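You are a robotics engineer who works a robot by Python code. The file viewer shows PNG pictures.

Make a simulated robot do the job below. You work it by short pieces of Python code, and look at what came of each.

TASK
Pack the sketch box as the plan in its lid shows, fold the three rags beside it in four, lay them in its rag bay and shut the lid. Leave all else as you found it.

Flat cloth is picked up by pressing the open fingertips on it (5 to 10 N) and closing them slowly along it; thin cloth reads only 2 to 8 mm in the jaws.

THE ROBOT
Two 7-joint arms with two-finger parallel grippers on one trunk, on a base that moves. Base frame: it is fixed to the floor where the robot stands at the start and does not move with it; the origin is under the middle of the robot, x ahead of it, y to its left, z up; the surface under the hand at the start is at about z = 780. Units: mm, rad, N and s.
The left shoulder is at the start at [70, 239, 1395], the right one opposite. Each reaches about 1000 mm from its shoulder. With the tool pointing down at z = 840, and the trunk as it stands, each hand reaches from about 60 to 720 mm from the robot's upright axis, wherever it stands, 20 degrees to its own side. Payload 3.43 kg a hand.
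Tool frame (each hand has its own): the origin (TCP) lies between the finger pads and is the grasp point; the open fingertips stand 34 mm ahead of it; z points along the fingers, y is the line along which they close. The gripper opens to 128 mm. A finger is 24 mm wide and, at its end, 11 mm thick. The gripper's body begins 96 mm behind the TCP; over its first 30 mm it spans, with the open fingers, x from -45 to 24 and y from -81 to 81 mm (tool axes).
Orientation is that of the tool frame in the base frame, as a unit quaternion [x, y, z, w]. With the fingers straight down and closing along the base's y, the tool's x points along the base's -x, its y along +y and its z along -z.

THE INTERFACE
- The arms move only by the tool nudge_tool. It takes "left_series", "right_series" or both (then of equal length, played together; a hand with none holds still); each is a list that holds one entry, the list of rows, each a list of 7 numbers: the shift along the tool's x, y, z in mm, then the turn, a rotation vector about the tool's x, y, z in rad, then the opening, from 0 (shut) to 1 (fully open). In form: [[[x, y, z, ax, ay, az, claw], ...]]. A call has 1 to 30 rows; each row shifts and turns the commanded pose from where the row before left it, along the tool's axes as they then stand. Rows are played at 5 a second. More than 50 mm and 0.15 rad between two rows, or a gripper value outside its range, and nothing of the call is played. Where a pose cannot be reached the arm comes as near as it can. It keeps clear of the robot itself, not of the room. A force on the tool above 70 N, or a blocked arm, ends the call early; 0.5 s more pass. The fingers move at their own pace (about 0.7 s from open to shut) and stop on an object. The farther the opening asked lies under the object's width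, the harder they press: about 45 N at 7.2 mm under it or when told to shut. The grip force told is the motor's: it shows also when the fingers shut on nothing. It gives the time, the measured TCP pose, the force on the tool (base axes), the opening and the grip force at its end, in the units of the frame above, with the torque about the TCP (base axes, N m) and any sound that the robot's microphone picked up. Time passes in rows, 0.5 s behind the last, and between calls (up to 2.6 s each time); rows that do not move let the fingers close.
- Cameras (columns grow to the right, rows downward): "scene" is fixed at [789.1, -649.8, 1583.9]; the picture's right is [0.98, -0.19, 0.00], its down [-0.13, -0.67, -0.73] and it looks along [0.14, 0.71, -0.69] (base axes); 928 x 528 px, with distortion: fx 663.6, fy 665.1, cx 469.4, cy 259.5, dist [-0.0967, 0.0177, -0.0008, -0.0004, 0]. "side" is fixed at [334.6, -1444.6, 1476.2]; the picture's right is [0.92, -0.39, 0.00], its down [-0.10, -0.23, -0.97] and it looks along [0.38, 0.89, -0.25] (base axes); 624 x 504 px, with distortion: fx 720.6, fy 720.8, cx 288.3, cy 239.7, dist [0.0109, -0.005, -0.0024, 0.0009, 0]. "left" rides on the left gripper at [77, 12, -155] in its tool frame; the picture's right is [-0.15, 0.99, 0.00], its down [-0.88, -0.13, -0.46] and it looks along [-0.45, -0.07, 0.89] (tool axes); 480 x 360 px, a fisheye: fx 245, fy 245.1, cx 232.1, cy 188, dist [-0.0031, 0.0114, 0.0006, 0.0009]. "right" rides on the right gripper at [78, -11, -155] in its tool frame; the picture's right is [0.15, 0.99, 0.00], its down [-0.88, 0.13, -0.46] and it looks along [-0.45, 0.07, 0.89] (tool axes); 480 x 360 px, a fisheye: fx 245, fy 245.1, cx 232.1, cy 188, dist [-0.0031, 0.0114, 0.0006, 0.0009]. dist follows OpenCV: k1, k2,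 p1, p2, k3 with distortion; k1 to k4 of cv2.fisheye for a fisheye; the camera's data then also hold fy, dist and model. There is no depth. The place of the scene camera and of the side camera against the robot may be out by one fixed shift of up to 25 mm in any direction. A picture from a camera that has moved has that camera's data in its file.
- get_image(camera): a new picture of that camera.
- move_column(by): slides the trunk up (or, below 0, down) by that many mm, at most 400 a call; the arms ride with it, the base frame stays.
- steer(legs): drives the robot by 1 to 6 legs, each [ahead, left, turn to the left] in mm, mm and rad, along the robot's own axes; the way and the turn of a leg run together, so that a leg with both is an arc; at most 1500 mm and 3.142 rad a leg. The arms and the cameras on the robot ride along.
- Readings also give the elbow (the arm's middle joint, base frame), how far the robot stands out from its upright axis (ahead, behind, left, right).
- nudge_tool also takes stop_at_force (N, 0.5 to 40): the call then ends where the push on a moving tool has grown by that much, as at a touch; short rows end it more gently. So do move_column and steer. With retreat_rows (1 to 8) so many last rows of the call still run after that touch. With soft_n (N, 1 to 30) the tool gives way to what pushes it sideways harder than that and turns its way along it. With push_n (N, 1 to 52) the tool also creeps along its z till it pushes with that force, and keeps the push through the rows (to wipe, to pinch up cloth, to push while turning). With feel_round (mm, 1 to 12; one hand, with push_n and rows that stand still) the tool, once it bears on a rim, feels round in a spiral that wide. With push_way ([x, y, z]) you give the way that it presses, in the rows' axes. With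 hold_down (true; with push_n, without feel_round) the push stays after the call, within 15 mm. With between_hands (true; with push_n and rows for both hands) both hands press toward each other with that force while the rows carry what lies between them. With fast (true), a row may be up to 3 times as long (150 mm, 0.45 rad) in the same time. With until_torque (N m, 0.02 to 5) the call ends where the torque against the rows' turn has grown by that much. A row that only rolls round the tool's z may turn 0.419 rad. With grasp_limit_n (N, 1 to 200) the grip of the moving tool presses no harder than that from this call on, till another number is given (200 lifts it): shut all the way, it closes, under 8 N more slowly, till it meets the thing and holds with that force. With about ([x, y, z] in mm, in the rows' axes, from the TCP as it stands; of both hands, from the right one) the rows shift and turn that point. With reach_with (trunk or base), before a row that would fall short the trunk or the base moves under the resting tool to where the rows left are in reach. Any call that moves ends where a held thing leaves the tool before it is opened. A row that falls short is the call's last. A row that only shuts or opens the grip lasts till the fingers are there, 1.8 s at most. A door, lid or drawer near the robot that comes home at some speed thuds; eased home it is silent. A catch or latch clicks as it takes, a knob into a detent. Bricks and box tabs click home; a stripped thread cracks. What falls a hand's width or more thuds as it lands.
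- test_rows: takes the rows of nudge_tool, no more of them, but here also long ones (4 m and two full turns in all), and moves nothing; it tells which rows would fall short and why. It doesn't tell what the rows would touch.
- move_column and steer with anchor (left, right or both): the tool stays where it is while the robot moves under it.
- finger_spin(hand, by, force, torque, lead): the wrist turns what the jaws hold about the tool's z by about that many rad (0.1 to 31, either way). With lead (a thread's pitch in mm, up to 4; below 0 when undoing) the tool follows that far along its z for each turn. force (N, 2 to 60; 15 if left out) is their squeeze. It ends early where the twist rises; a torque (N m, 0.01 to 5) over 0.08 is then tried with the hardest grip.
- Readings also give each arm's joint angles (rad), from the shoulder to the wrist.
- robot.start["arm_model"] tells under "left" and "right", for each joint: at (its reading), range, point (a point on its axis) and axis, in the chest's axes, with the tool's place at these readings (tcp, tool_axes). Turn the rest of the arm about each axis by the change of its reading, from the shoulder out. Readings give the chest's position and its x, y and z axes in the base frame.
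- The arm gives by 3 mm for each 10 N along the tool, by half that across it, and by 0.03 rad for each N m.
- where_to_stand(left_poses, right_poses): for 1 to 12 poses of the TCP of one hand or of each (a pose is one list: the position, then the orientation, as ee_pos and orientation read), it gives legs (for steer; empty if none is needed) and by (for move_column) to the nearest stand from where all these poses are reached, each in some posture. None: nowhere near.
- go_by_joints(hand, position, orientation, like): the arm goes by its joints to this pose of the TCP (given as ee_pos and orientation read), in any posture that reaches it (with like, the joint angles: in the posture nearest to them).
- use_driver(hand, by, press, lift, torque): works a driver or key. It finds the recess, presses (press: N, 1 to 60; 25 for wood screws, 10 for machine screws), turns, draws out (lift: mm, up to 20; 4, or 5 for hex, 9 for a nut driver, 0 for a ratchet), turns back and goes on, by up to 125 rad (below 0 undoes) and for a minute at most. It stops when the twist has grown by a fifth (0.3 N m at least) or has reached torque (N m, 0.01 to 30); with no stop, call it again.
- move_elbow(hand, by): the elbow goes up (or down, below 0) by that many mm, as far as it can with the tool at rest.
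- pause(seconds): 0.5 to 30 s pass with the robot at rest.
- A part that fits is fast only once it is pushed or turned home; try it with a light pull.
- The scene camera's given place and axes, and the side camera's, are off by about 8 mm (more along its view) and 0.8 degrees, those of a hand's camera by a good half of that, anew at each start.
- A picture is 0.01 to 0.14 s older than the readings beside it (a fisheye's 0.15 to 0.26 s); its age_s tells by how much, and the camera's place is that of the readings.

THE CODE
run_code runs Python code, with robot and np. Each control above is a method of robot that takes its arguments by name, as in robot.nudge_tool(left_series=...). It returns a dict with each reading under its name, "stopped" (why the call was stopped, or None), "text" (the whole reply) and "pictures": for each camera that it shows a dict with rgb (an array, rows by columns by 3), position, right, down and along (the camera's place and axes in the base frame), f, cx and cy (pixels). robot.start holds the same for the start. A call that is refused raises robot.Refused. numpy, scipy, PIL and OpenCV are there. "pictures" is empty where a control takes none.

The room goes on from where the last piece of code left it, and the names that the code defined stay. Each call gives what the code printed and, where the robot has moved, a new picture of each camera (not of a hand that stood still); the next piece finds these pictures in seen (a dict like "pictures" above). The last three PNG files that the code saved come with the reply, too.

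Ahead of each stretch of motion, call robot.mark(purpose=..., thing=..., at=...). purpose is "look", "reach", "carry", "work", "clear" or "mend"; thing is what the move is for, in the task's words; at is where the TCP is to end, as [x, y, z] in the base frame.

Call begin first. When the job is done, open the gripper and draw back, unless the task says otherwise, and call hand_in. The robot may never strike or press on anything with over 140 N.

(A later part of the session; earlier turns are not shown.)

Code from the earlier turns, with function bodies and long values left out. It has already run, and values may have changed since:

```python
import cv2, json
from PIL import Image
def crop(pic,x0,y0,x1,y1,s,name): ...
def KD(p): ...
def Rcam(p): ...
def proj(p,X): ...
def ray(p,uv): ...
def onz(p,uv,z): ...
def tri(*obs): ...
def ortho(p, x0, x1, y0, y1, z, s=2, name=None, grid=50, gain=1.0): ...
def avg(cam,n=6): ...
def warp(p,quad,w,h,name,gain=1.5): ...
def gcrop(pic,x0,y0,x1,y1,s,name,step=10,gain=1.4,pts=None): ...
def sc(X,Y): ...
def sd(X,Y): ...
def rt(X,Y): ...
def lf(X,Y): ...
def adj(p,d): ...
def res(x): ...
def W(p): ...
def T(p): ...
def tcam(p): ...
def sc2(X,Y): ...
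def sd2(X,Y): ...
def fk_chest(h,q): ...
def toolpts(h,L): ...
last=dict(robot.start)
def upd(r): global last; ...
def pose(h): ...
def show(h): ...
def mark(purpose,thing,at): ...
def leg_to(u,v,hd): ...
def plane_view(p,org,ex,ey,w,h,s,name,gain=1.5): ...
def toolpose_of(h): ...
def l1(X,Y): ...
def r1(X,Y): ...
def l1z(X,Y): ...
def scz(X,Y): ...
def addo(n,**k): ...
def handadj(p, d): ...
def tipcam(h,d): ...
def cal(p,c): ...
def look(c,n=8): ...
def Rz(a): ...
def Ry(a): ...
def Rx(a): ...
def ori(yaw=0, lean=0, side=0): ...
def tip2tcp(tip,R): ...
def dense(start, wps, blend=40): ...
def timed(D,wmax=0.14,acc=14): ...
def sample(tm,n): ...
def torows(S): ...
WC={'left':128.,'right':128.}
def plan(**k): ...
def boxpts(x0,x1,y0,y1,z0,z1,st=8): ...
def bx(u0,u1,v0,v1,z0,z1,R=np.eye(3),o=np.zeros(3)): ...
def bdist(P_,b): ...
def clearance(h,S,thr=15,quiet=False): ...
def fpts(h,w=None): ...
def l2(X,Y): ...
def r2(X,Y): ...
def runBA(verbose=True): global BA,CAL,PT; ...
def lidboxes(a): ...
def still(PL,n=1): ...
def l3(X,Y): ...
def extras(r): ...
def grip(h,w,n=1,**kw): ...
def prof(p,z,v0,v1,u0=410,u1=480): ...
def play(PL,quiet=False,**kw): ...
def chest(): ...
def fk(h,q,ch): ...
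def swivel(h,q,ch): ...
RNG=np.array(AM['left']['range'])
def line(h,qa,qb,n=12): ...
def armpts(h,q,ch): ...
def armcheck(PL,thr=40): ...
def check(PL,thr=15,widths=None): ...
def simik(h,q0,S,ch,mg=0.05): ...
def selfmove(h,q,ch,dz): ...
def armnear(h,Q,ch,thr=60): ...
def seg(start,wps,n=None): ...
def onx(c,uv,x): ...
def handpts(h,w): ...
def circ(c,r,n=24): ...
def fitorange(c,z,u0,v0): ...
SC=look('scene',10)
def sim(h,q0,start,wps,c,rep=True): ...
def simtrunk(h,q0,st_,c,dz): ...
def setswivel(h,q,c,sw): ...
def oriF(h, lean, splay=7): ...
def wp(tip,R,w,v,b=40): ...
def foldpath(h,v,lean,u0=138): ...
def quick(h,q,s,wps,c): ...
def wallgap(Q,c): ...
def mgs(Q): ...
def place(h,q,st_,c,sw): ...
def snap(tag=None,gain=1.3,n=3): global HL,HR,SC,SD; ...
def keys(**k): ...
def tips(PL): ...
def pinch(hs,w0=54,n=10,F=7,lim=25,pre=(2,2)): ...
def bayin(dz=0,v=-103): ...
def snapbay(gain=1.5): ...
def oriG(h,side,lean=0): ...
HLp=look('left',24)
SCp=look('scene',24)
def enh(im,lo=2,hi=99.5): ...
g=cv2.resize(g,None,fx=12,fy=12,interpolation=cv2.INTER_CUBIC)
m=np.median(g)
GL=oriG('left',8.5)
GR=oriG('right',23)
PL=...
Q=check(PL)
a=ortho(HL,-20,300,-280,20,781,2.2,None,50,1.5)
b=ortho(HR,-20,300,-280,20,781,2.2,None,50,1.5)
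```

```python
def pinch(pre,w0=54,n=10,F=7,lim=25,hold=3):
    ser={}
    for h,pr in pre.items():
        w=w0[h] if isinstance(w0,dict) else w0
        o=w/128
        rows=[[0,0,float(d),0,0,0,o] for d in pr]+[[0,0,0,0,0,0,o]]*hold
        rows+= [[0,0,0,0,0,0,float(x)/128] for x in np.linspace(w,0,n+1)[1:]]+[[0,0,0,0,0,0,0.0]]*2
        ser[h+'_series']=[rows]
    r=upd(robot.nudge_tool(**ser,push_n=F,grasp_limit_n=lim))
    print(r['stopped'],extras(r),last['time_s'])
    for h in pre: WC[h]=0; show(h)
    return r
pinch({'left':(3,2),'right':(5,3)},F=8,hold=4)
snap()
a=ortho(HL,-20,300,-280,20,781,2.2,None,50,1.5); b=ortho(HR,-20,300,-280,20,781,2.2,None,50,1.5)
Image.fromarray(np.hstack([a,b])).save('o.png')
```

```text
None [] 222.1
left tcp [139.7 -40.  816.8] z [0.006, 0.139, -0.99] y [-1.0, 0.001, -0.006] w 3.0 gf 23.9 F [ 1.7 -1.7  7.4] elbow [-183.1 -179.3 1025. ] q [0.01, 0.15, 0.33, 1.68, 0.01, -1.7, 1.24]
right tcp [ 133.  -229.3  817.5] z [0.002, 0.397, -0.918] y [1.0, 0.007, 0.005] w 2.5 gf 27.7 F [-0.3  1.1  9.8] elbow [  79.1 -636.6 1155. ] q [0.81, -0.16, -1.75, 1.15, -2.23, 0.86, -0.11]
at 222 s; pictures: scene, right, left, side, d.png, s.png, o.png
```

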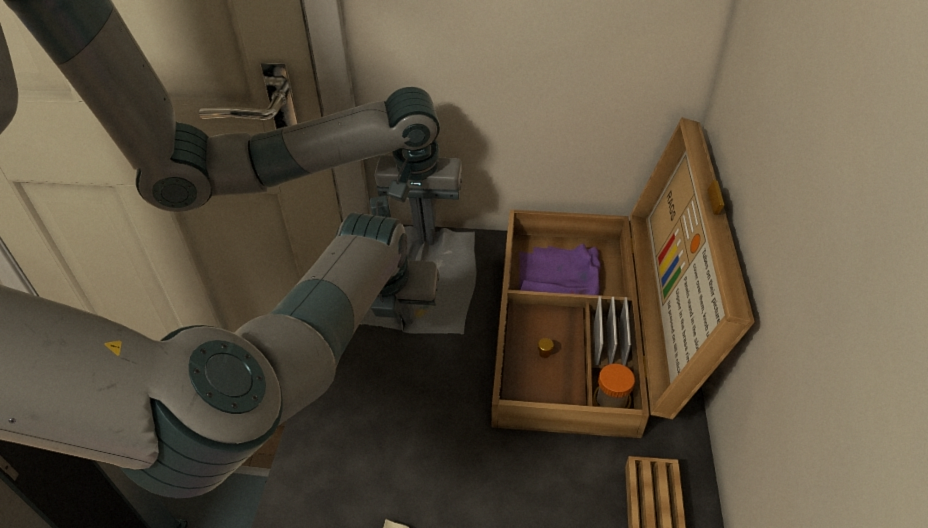

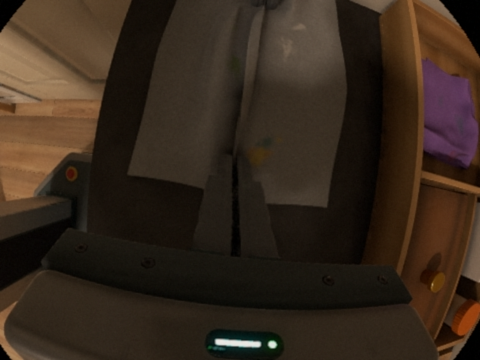

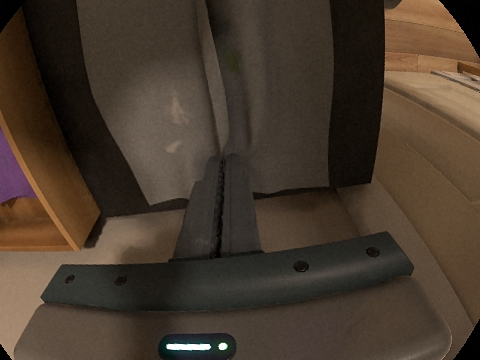

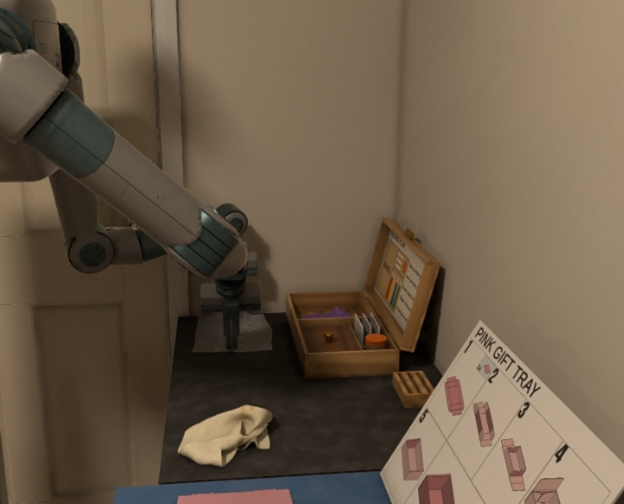

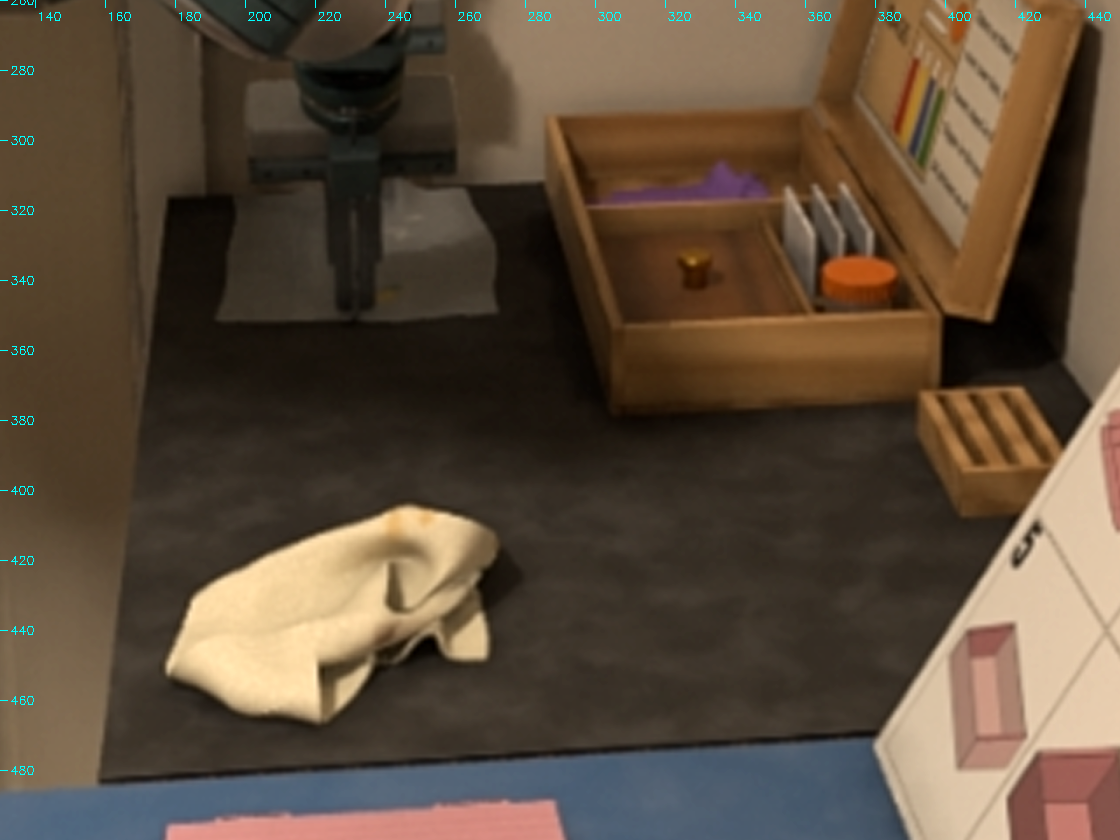

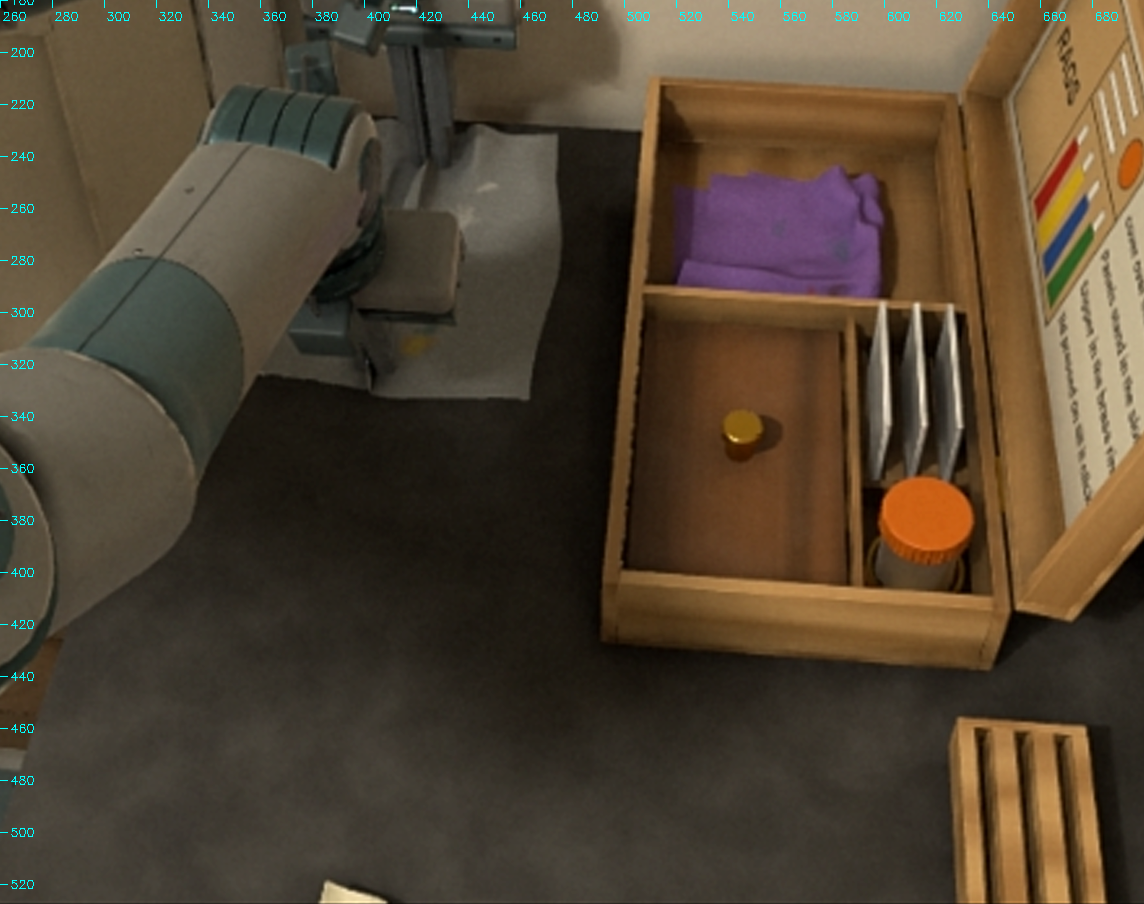

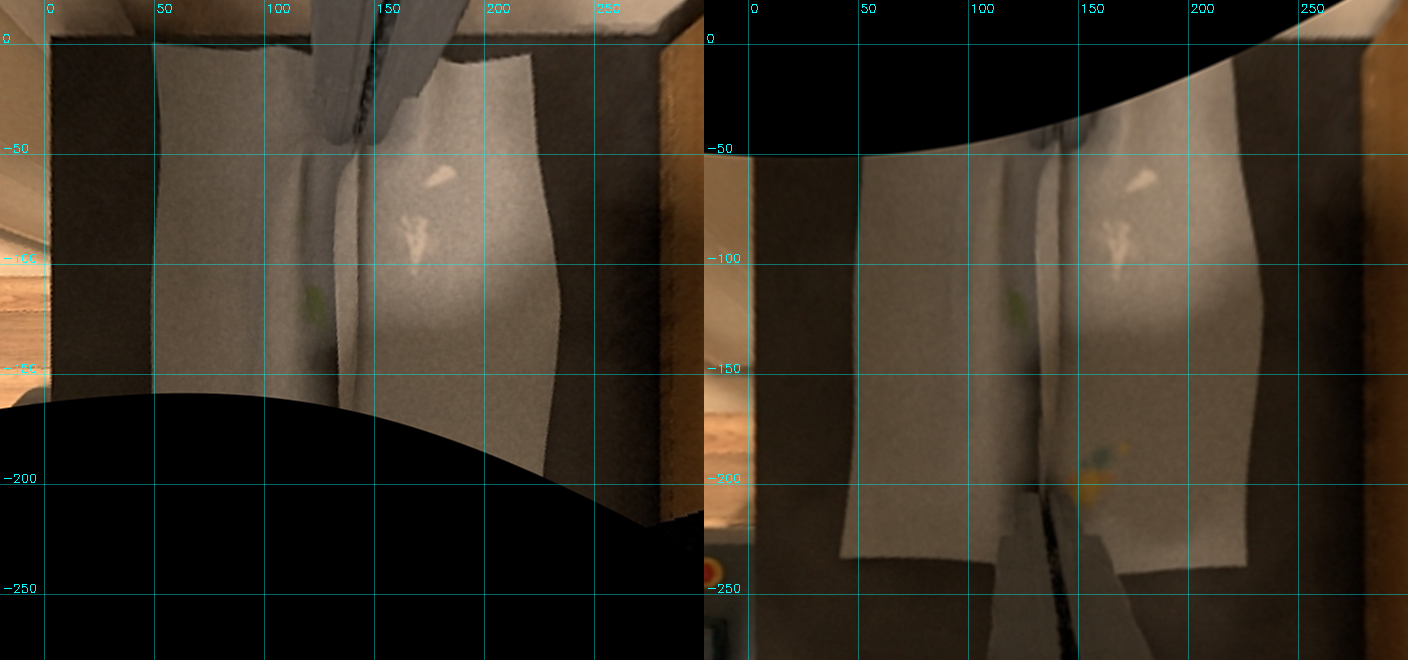

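```python
def tipof(h):
    p,R=pose(h); return p+34*R[:,2]
tl,tr=tipof('left'),tipof('right'); print(tl,tr)
def foldkeys(h,t0,side,lean,dv,du=0):
    v=t0[1]; dz=t0[2]-783
    o=lambda f:oriG(h,side,lean*f)
    return [(4,[152+du,v+0.12*dv,838+dz],o(0.2),0),(9,[200+du,v+0.65*dv,897+dz],o(0.45),0),(14,[232+du,v+dv,897+dz],o(0.55),0),(18,[200+du,v+dv,852+dz],o(0.75),0),(25,[125+du,v+dv,795+dz],o(1),0)]
c=chest()
for dv in (-130,-190,-245):
    print('--- dv',dv)
    PL=keys(left=foldkeys('left',tl,8.5,24,dv,1),right=foldkeys('right',tr,23,20,dv,-2)); Q=check(PL); print(wallgap(Q['left'],c))
    # then the left's turn to yaw 0 over the strip
    vc=-120+dv
    S=seg(PL['left'][-1],[(tip2tcp([90,tl[1]+dv,860],oriG('left',8,20)),oriG('left',8,20),40,20),(tip2tcp([158,vc,845],ori(0,4)),ori(0,4),54,20),(tip2tcp([163,vc,783],ori(0,0)),ori(0,0),54,20),(tip2tcp([180,vc,908],ori(5,12)),ori(5,12),54,20),(tip2tcp([240,-106,918],ori(90,14,-6)),ori(90,14,-6),54,20)])
    Q2=simik('left',Q['left'][-1],S,c); print(' fold2 wallgap',wallgap(Q2,c),'max elbow v',max(fk('left',q,c)[2][3][1] for q in Q2).round(),np.minimum(Q2-RNG[:,0],RNG[:,1]-Q2).min(0).round(2))
```

```text
[139.9 -35.3 783.1] [ 133.  -215.9  786.3]
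--- dv -130
left max step 24.1 0.026
right max step 24.1 0.021
left 25 rows; near: {('fing', 'table'): (1.4, 0.0)}
right 25 rows; near: {('fing', 'table'): (1.5, 0.0)}
  left arm near {'wallL': (32, 0)} limit margins [0.85, 0.35, 2.24, 0.51, 2.72, 0.13, 1.59] end q [-0.3, -0.05, 0.19, 2.01, -0.06, -1.27, 1.41] elbow [-318.5 -270.1 1027.4]
  right arm near {} limit margins [1.94, 0.25, 0.52, 0.83, -0.02, 0.97, 2.51] end q [0.91, 0.11, -2.04, 1.68, -2.88, 0.98, 0.49] elbow [ 105.4 -751.  1172. ]
  between arms (26, 25)
every row is in reach
32
 fold2 wallgap 6 max elbow v -109.0 [0.8 0.3 2.2 0.3 2.5 0.1 1.6]
--- dv -190
left max step 29.7 0.026
right max step 29.7 0.021
left 25 rows; near: {('fing', 'table'): (1.4, 0.0)}
right 25 rows; near: {('fing', 'table'): (1.5, 0.0)}
  left arm near {'wallL': (32, 0)} limit margins [0.84, 0.31, 2.24, 0.5, 2.62, 0.13, 1.48] end q [-0.31, -0.09, 0.06, 2.02, -0.19, -1.27, 1.52] elbow [-323.9 -292.9 1030.2]
  right arm near {} limit margins [1.87, 0.25, 0.77, 0.73, -0.06, 0.97, 2.8] end q [0.72, 0.31, -1.79, 1.79, -2.92, 1.01, 0.2] elbow [  46.3 -835.2 1129.4]
  between arms (26, 25)
right hand would fall short: row 24 (row 24: joint 5 at its end (1 is at the shoulder); short by 9.0 mm and 0.017 rad; another posture of the arm reaches the last pose; with reach_with the robot looks for a place from which the rows are in reach)
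32
 fold2 wallgap 38 max elbow v -150.0 [0.8 0.3 2.1 0.3 2.6 0.1 1.5]
--- dv -245
left max step 35.5 0.026
right max step 35.5 0.021
left 25 rows; near: {('fing', 'table'): (1.4, 0.0)}
right 25 rows; near: {('fing', 'table'): (1.5, 0.0)}
  left arm near {'wallL': (32, 0)} limit margins [0.83, 0.24, 2.24, 0.49, 2.54, 0.12, 1.38] end q [-0.32, -0.13, -0.07, 2.0, -0.31, -1.27, 1.62] elbow [-325.1 -312.9 1032.9]
  right arm near {} limit margins [1.63, 0.25, 0.81, 0.65, -0.05, 0.98, 2.87] end q [0.48, 0.45, -1.47, 1.86, -2.92, 1.02, -0.13] elbow [ -35.9 -891.5 1095. ]
  between arms (26, 25)
right hand would fall short: row 24 (row 24: joint 5 at its end (1 is at the shoulder); short by 10.0 mm and 0.017 rad; another posture of the arm reaches the last pose; with reach_with the robot looks for a place from which the rows are in reach)
32
 fold2 wallgap 38 max elbow v -187.0 [0.8 0.3 2.  0.3 2.6 0.1 1.4]
at 222 s; pictures: scene, side
```

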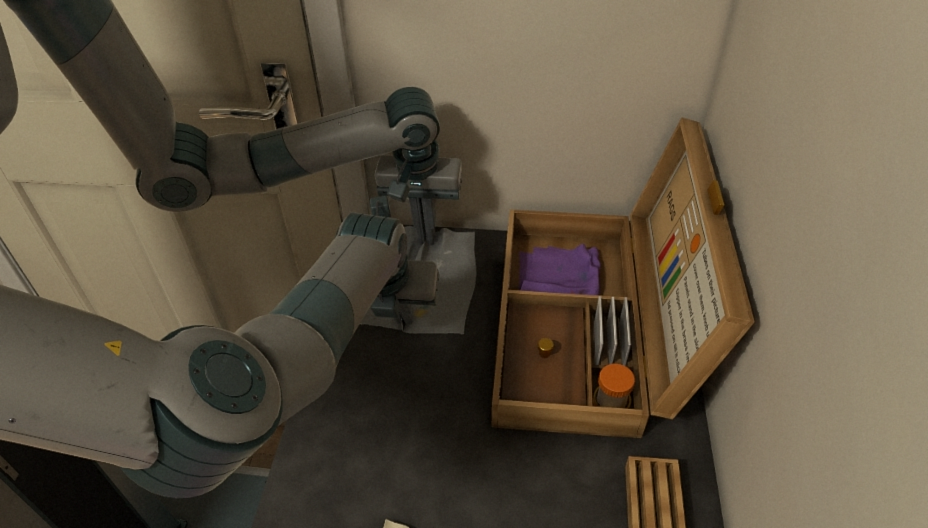

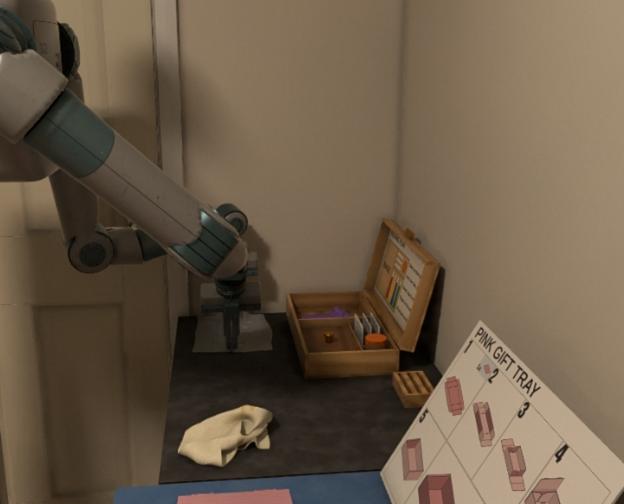

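```python
dv=-210
PL=keys(left=foldkeys('left',tl,8.5,22,dv,1),right=foldkeys('right',tr,23,12,dv,-2)); Q=check(PL); print(wallgap(Q['left'],c))
ok=np.minimum(Q['right']-RNG[:,0],RNG[:,1]-Q['right']).min()>0.04
print(ok)
if ok:
    mark('work','grey rag (first fold)',[113,-250,826])
    r=play(still(PL,1))
    snap()
```

```text
left max step 31.8 0.023
right max step 31.9 0.012
left 25 rows; near: {('fing', 'table'): (1.4, 0.0)}
right 25 rows; near: {('fing', 'table'): (1.5, 0.0)}
  left arm near {'wallL': (32, 0)} limit margins [0.86, 0.29, 2.24, 0.5, 2.59, 0.11, 1.45] end q [-0.3, -0.11, 0.01, 2.01, -0.23, -1.32, 1.55] elbow [-316.  -299.6 1029.1]
  right arm near {} limit margins [1.91, 0.25, 0.8, 0.73, 0.17, 0.98, 2.89] end q [0.76, 0.36, -1.76, 1.78, -2.7, 0.95, 0.1] elbow [  56.7 -853.5 1145.2]
  between arms (23, 16)
every row is in reach
32
True
  err [-1.3 -0.4 -5.4] [0.5 0.  0.1] left tcp [ 112.1 -250.7  820.9] z [0.37, 0.156, -0.916] y [-0.927, 0.002, -0.374] w 3.0 gf 23.8 F [ 1.3 -0.8 -0.3] elbow [-315.  -305.3 1031. ] q [-0.3, -0.12, 0.02, 1.99, -0.25, -1.3, 1.55]
  err [-0.2 -0.7 -2.5] [-0.1  0.3 -0.2] right tcp [ 116.3 -439.8  826.4] z [0.187, 0.389, -0.902] y [0.979, -0.002, 0.203] w 2.5 gf 27.6 F [0.  0.6 0.3] elbow [  57.8 -854.3 1142. ] q [0.76, 0.36, -1.75, 1.77, -2.69, 0.95, 0.09]
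at 228 s; pictures: scene, right, left, side, h.png, d.png, s.png
```

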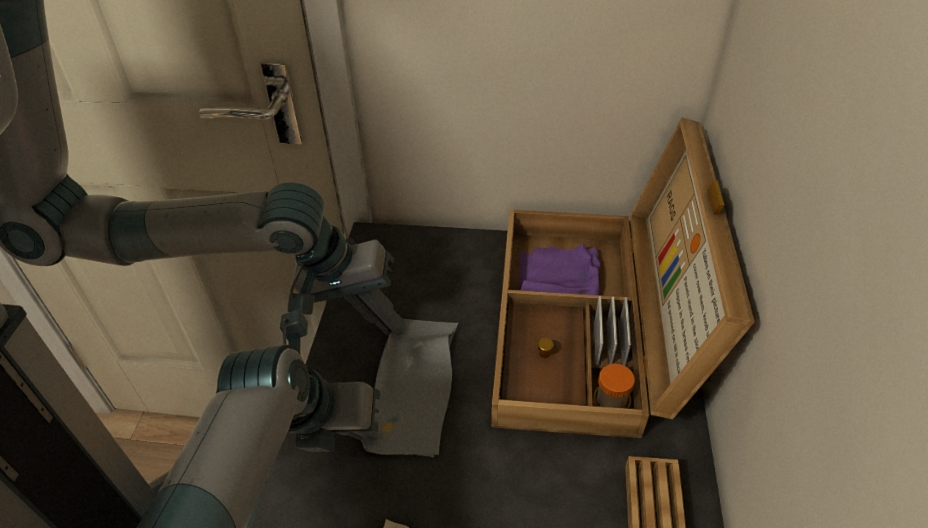

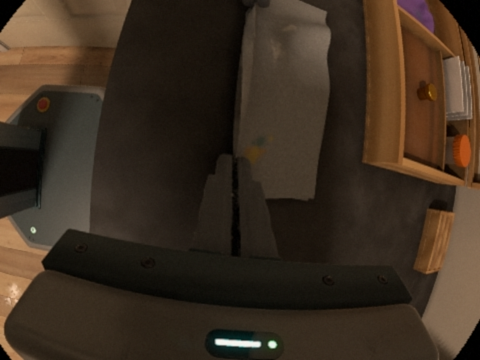

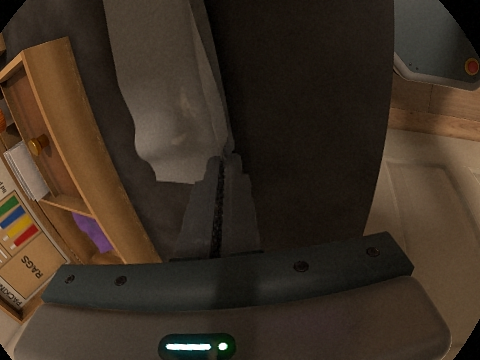

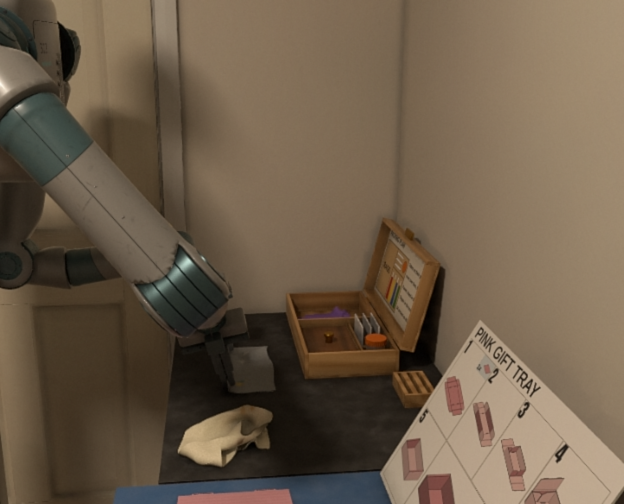

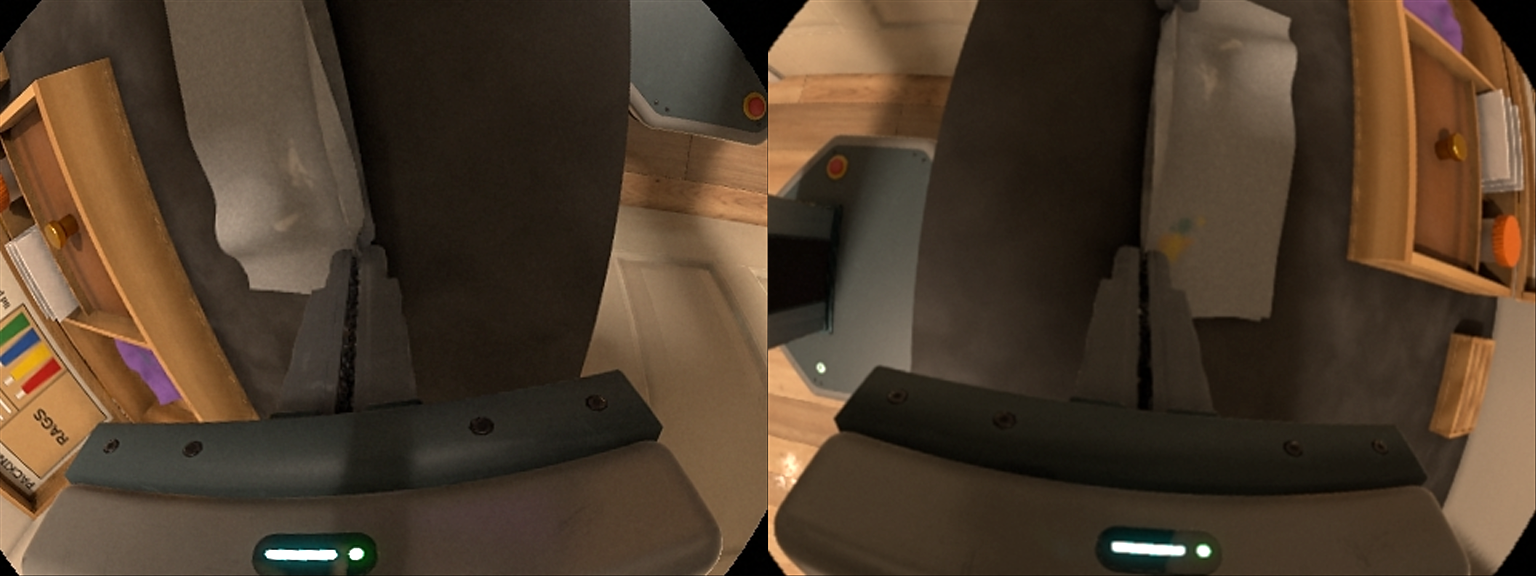

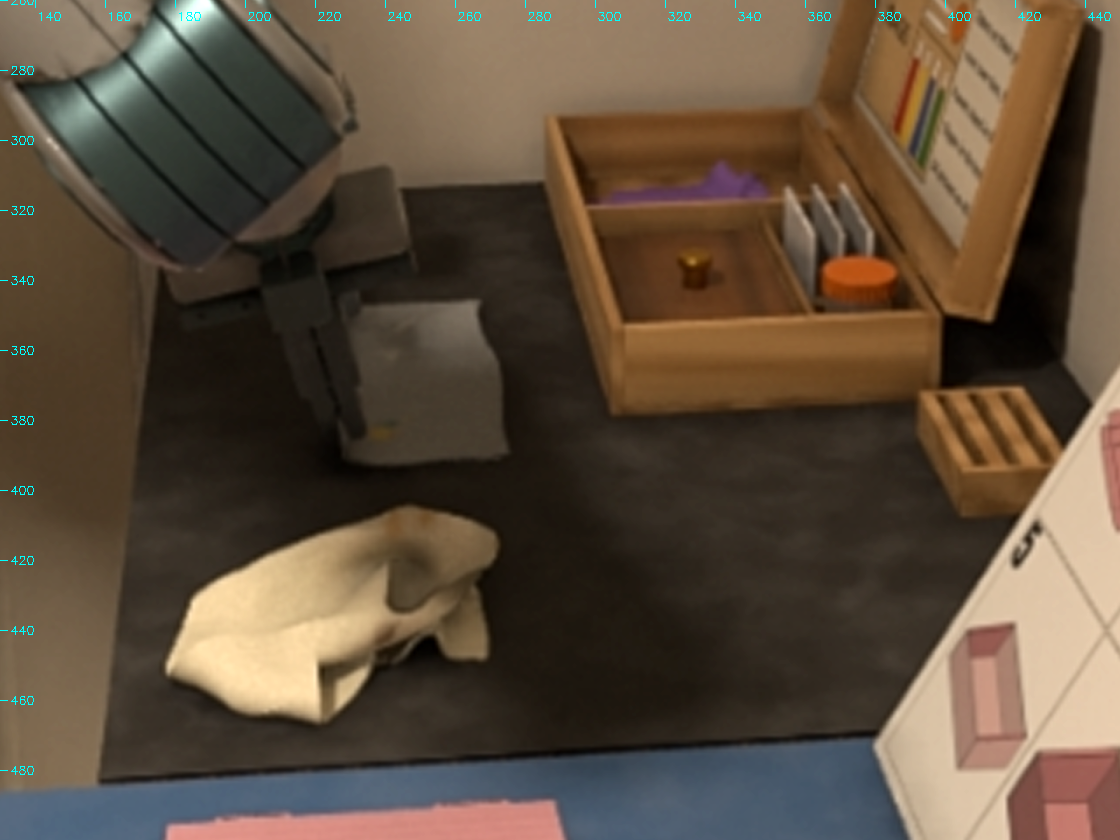

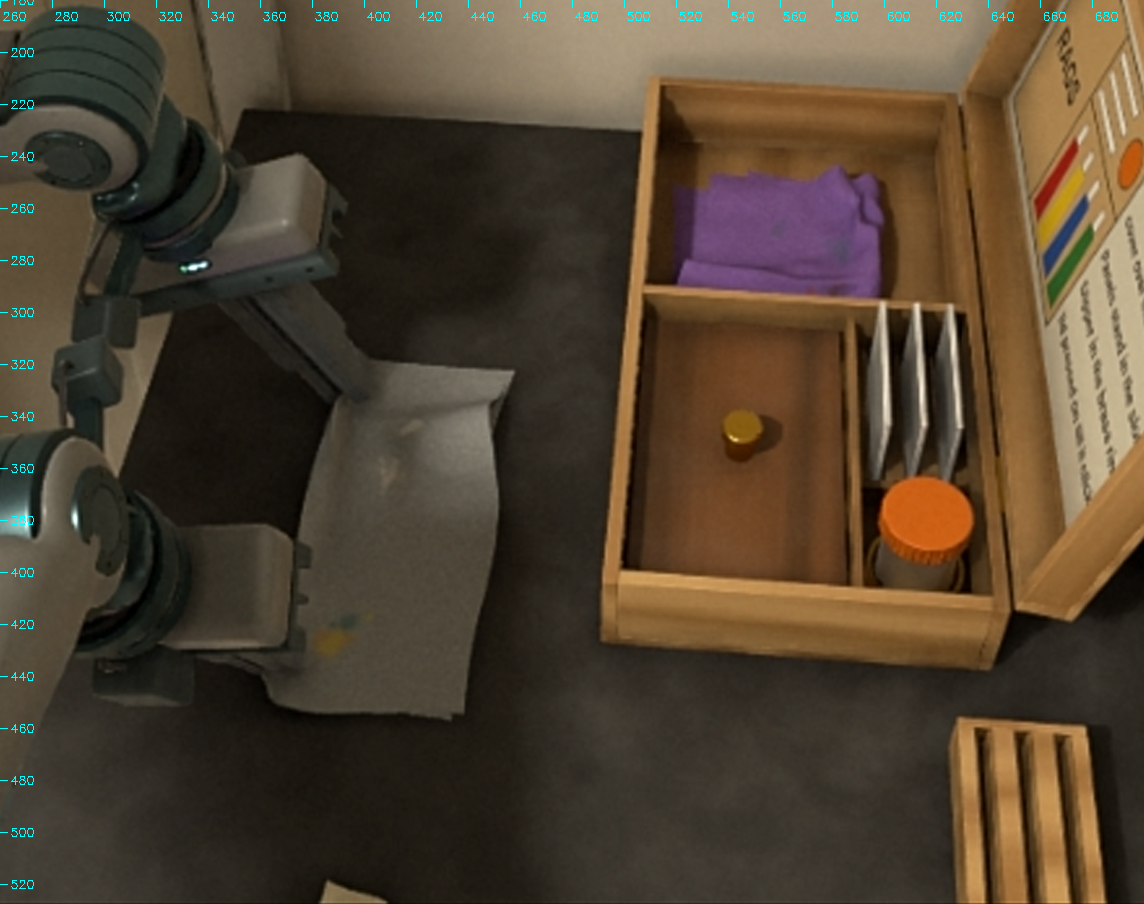

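```python
tl,tr=tipof('left'),tipof('right'); print(tl,tr)
GLl=oriG('left',8.5,22); GRl=oriG('right',23,12)
PL=keys(left=[(3,[118,tl[1],797],GLl,18),(6,[97,tl[1],815],GLl,26),(9,[90,tl[1]-2,860],oriG('left',6,19),40),(17,[125,-288,875],ori(42,12,2),54),(25,[160,-332,845],ori(0,4),54)],
        right=[(3,[117,tr[1],799],GRl,18),(6,[97,tr[1]-3,817],GRl,26),(9,[92,tr[1]-28,862],oriG('right',21,9),40),(15,[115,-555,900],oriG('right',12,2),54),(18,[125,-580,905],oriG('right',8,0),54)])
Q=check(PL); print(wallgap(Q['left'],c))
ok=np.minimum(Q['right']-RNG[:,0],RNG[:,1]-Q['right']).min()>0.04
if ok:
    mark('clear','grey rag (half folded)',[158,-332,879])
    r=play(still(PL,1))
    snap()
    a=ortho(HL,-20,300,-480,-180,783,2.2,None,50,1.6); b=ortho(SC,-20,300,-480,-180,783,2.2,None,50,1.6)
    Image.fromarray(np.hstack([a,b])).save('o.png')
```

```text
[ 124.7 -245.4  789.8] [ 122.6 -426.6  795.7]
left max step 19.4 0.139
right max step 20.6 0.037
left 25 rows; near: {('fing', 'table'): (3.9, 0.0)}
right 25 rows; near: {('fing', 'table'): (8.7, 1.0)}
  left arm near {} limit margins [0.79, 0.28, 2.1, 0.27, 2.62, 0.14, 1.46] end q [0.11, 0.24, -0.46, 1.93, 0.24, -1.85, 0.54] elbow [-147.9 -169.  1032.8]
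  right arm near {} limit margins [1.89, 0.76, 0.81, 0.42, 0.12, 0.74, 2.86] end q [1.03, 0.59, -1.73, 2.07, -2.2, 1.26, -0.0] elbow [  93.7 -945.5 1249.8]
  between arms (26, 0)
every row is in reach
65
  err [0.  0.4 0.1] [-0.1  0.2 -0. ] left tcp [ 157.6 -331.6  879. ] z [0.067, -0.002, -0.998] y [0.001, 1.0, -0.002] w 54.1 gf 0.1 F [ 0.4  0.7 -0.3] elbow [-145.8 -167.9 1032. ] q [0.11, 0.24, -0.46, 1.94, 0.24, -1.85, 0.54]
  err [-0.6 -0.1 -0.6] [ 0.1 -0.1 -0. ] right tcp [ 124.4 -584.9  938.1] z [0.002, 0.14, -0.99] y [1.0, -0.001, 0.002] w 53.6 gf 0.0 F [-0.6  0.6 -0.5] elbow [  96.3 -946.1 1248. ] q [1.02, 0.59, -1.73, 2.08, -2.21, 1.27, 0.0]
at 234 s; pictures: scene, right, left, side, d.png, s.png, o.png
```

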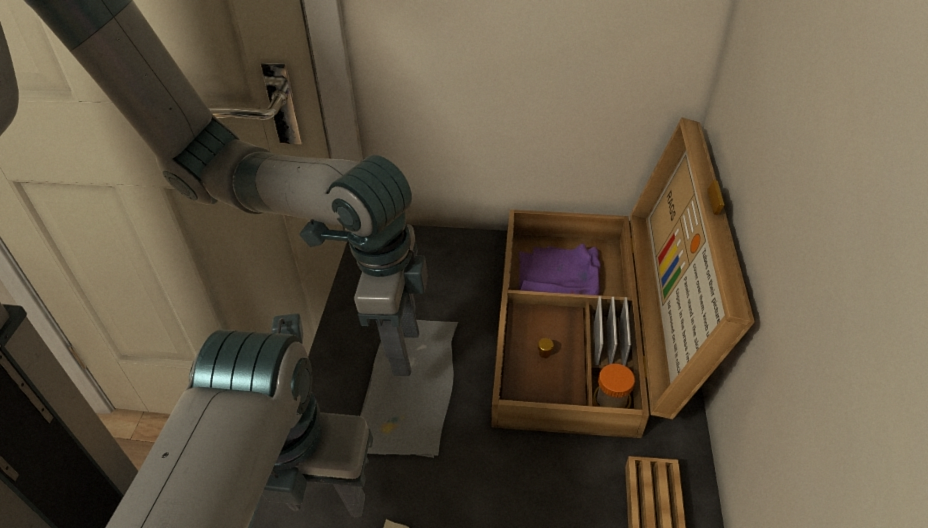

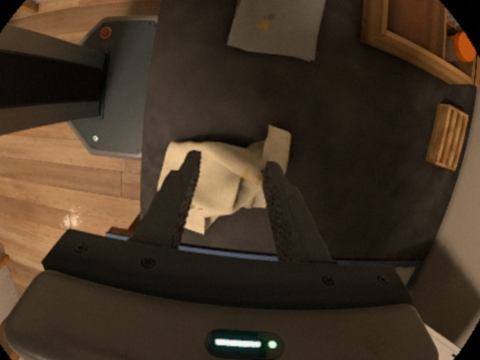

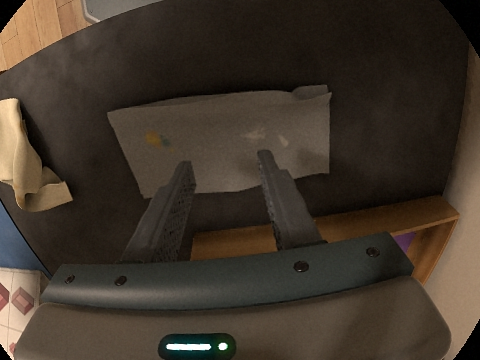

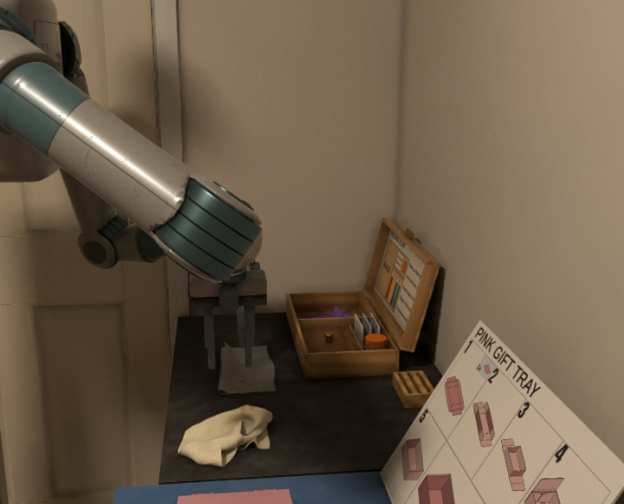

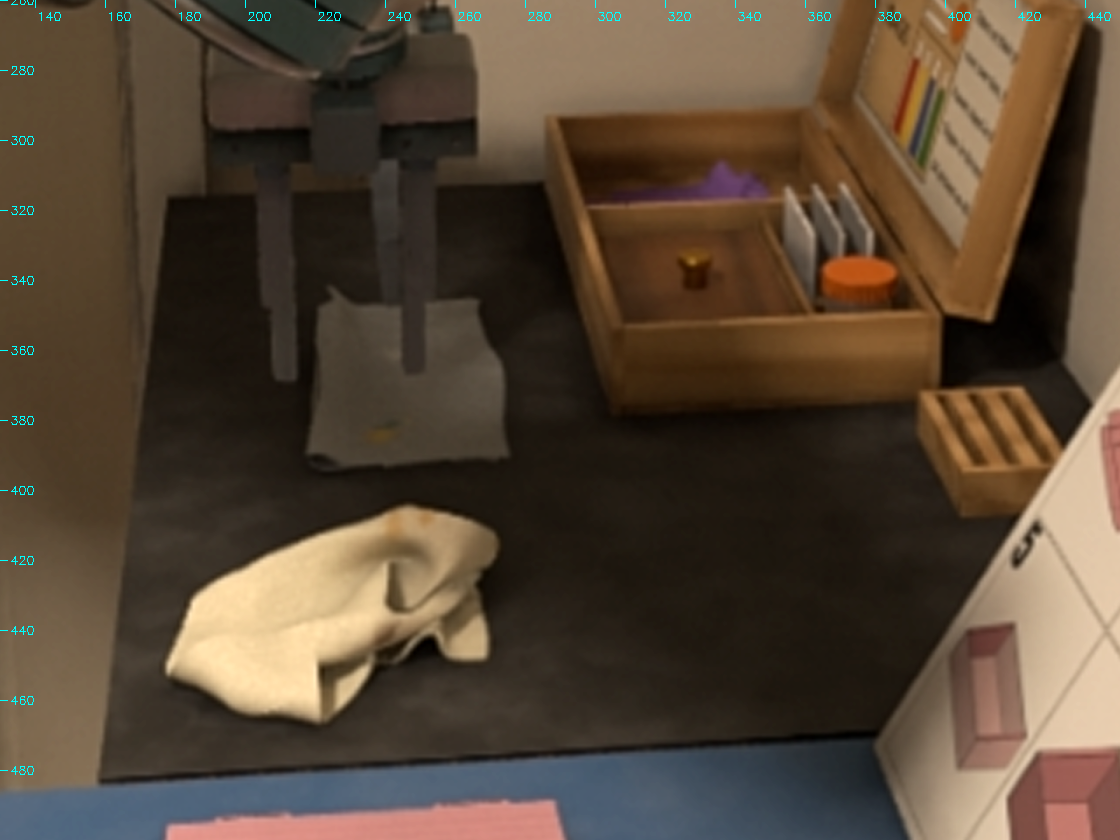

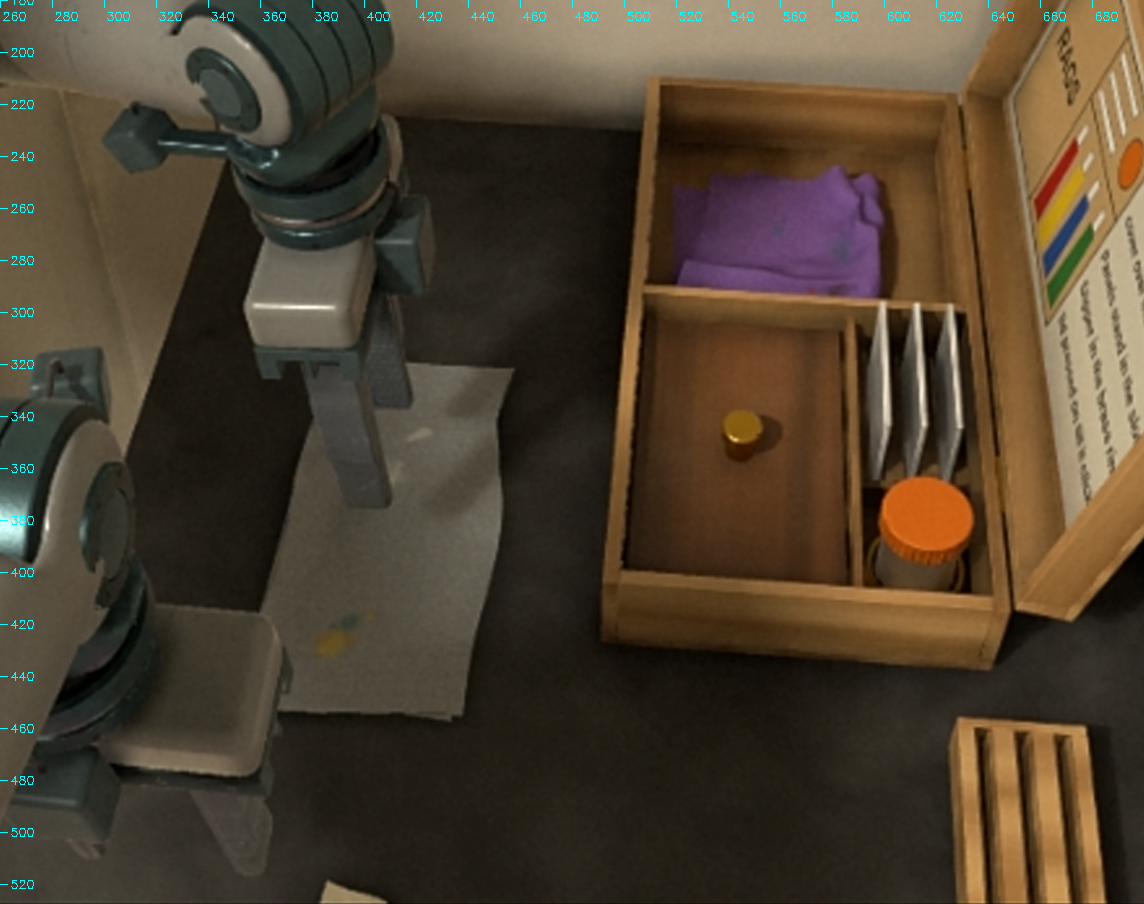

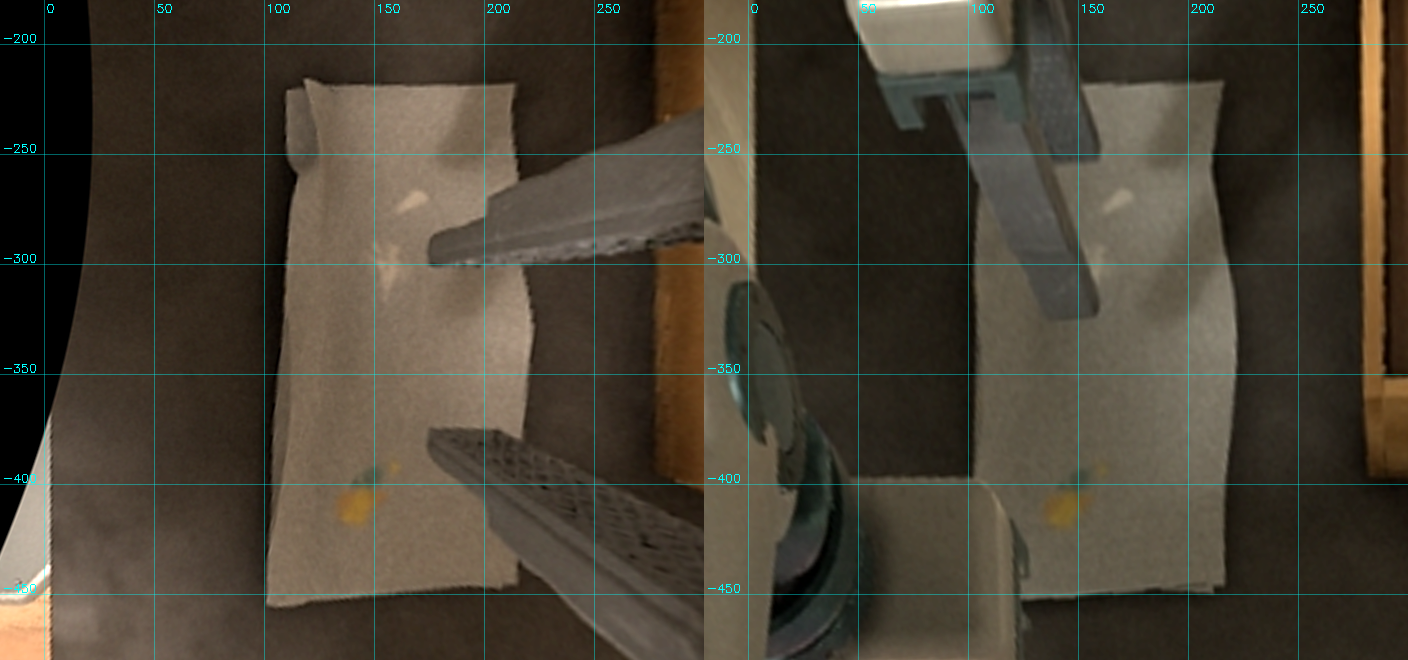

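```python
RB_beige2=look('right',8)
PL=keys(left=[(5,[162,-333.5,788],ori(-1,0),54)]); Q=check(PL)
mark('reach','grey rag (second fold)',[162,-333.5,817])
r=play(PL)
pinch({'left':(3,2)},F=10,hold=4)
snap()
a=ortho(HL,-20,300,-480,-180,783,2.2,None,50,1.6); b=ortho(SC,-20,300,-480,-180,783,2.2,None,50,1.6)
Image.fromarray(np.hstack([a,b])).save('o.png')
```

```text
left max step 16.9 0.02
left 5 rows; near: {('fing', 'table'): (8.0, 5.0)}
  left arm near {} limit margins [1.26, 0.62, 2.09, 0.58, 2.61, 0.16, 2.47] end q [0.12, 0.22, -0.48, 1.74, 0.26, -1.74, 0.49] elbow [-141.4 -175.2 1032.2]
  between arms (118, 0)
every row is in reach
  err [ 0.5 -0.1  0.3] [ 0.1  0.1 -0.1] left tcp [ 162.5 -333.6  822.3] z [-0.002, 0.002, -1.0] y [0.018, 1.0, 0.002] w 54.1 gf 0.0 F [ 1.2 -0.5  0.3] elbow [-139.  -176.3 1032. ] q [0.13, 0.22, -0.48, 1.74, 0.26, -1.74, 0.49]
None [] 246.5
left tcp [ 162.9 -334.8  815.9] z [0.006, 0.001, -1.0] y [0.018, 1.0, 0.001] w 3.2 gf 27.6 F [0.3 0.4 9.4] elbow [-139.7 -177.5 1032. ] q [0.12, 0.22, -0.48, 1.72, 0.25, -1.72, 0.49]
at 247 s; pictures: scene, left, side, d.png, s.png, o.png
```

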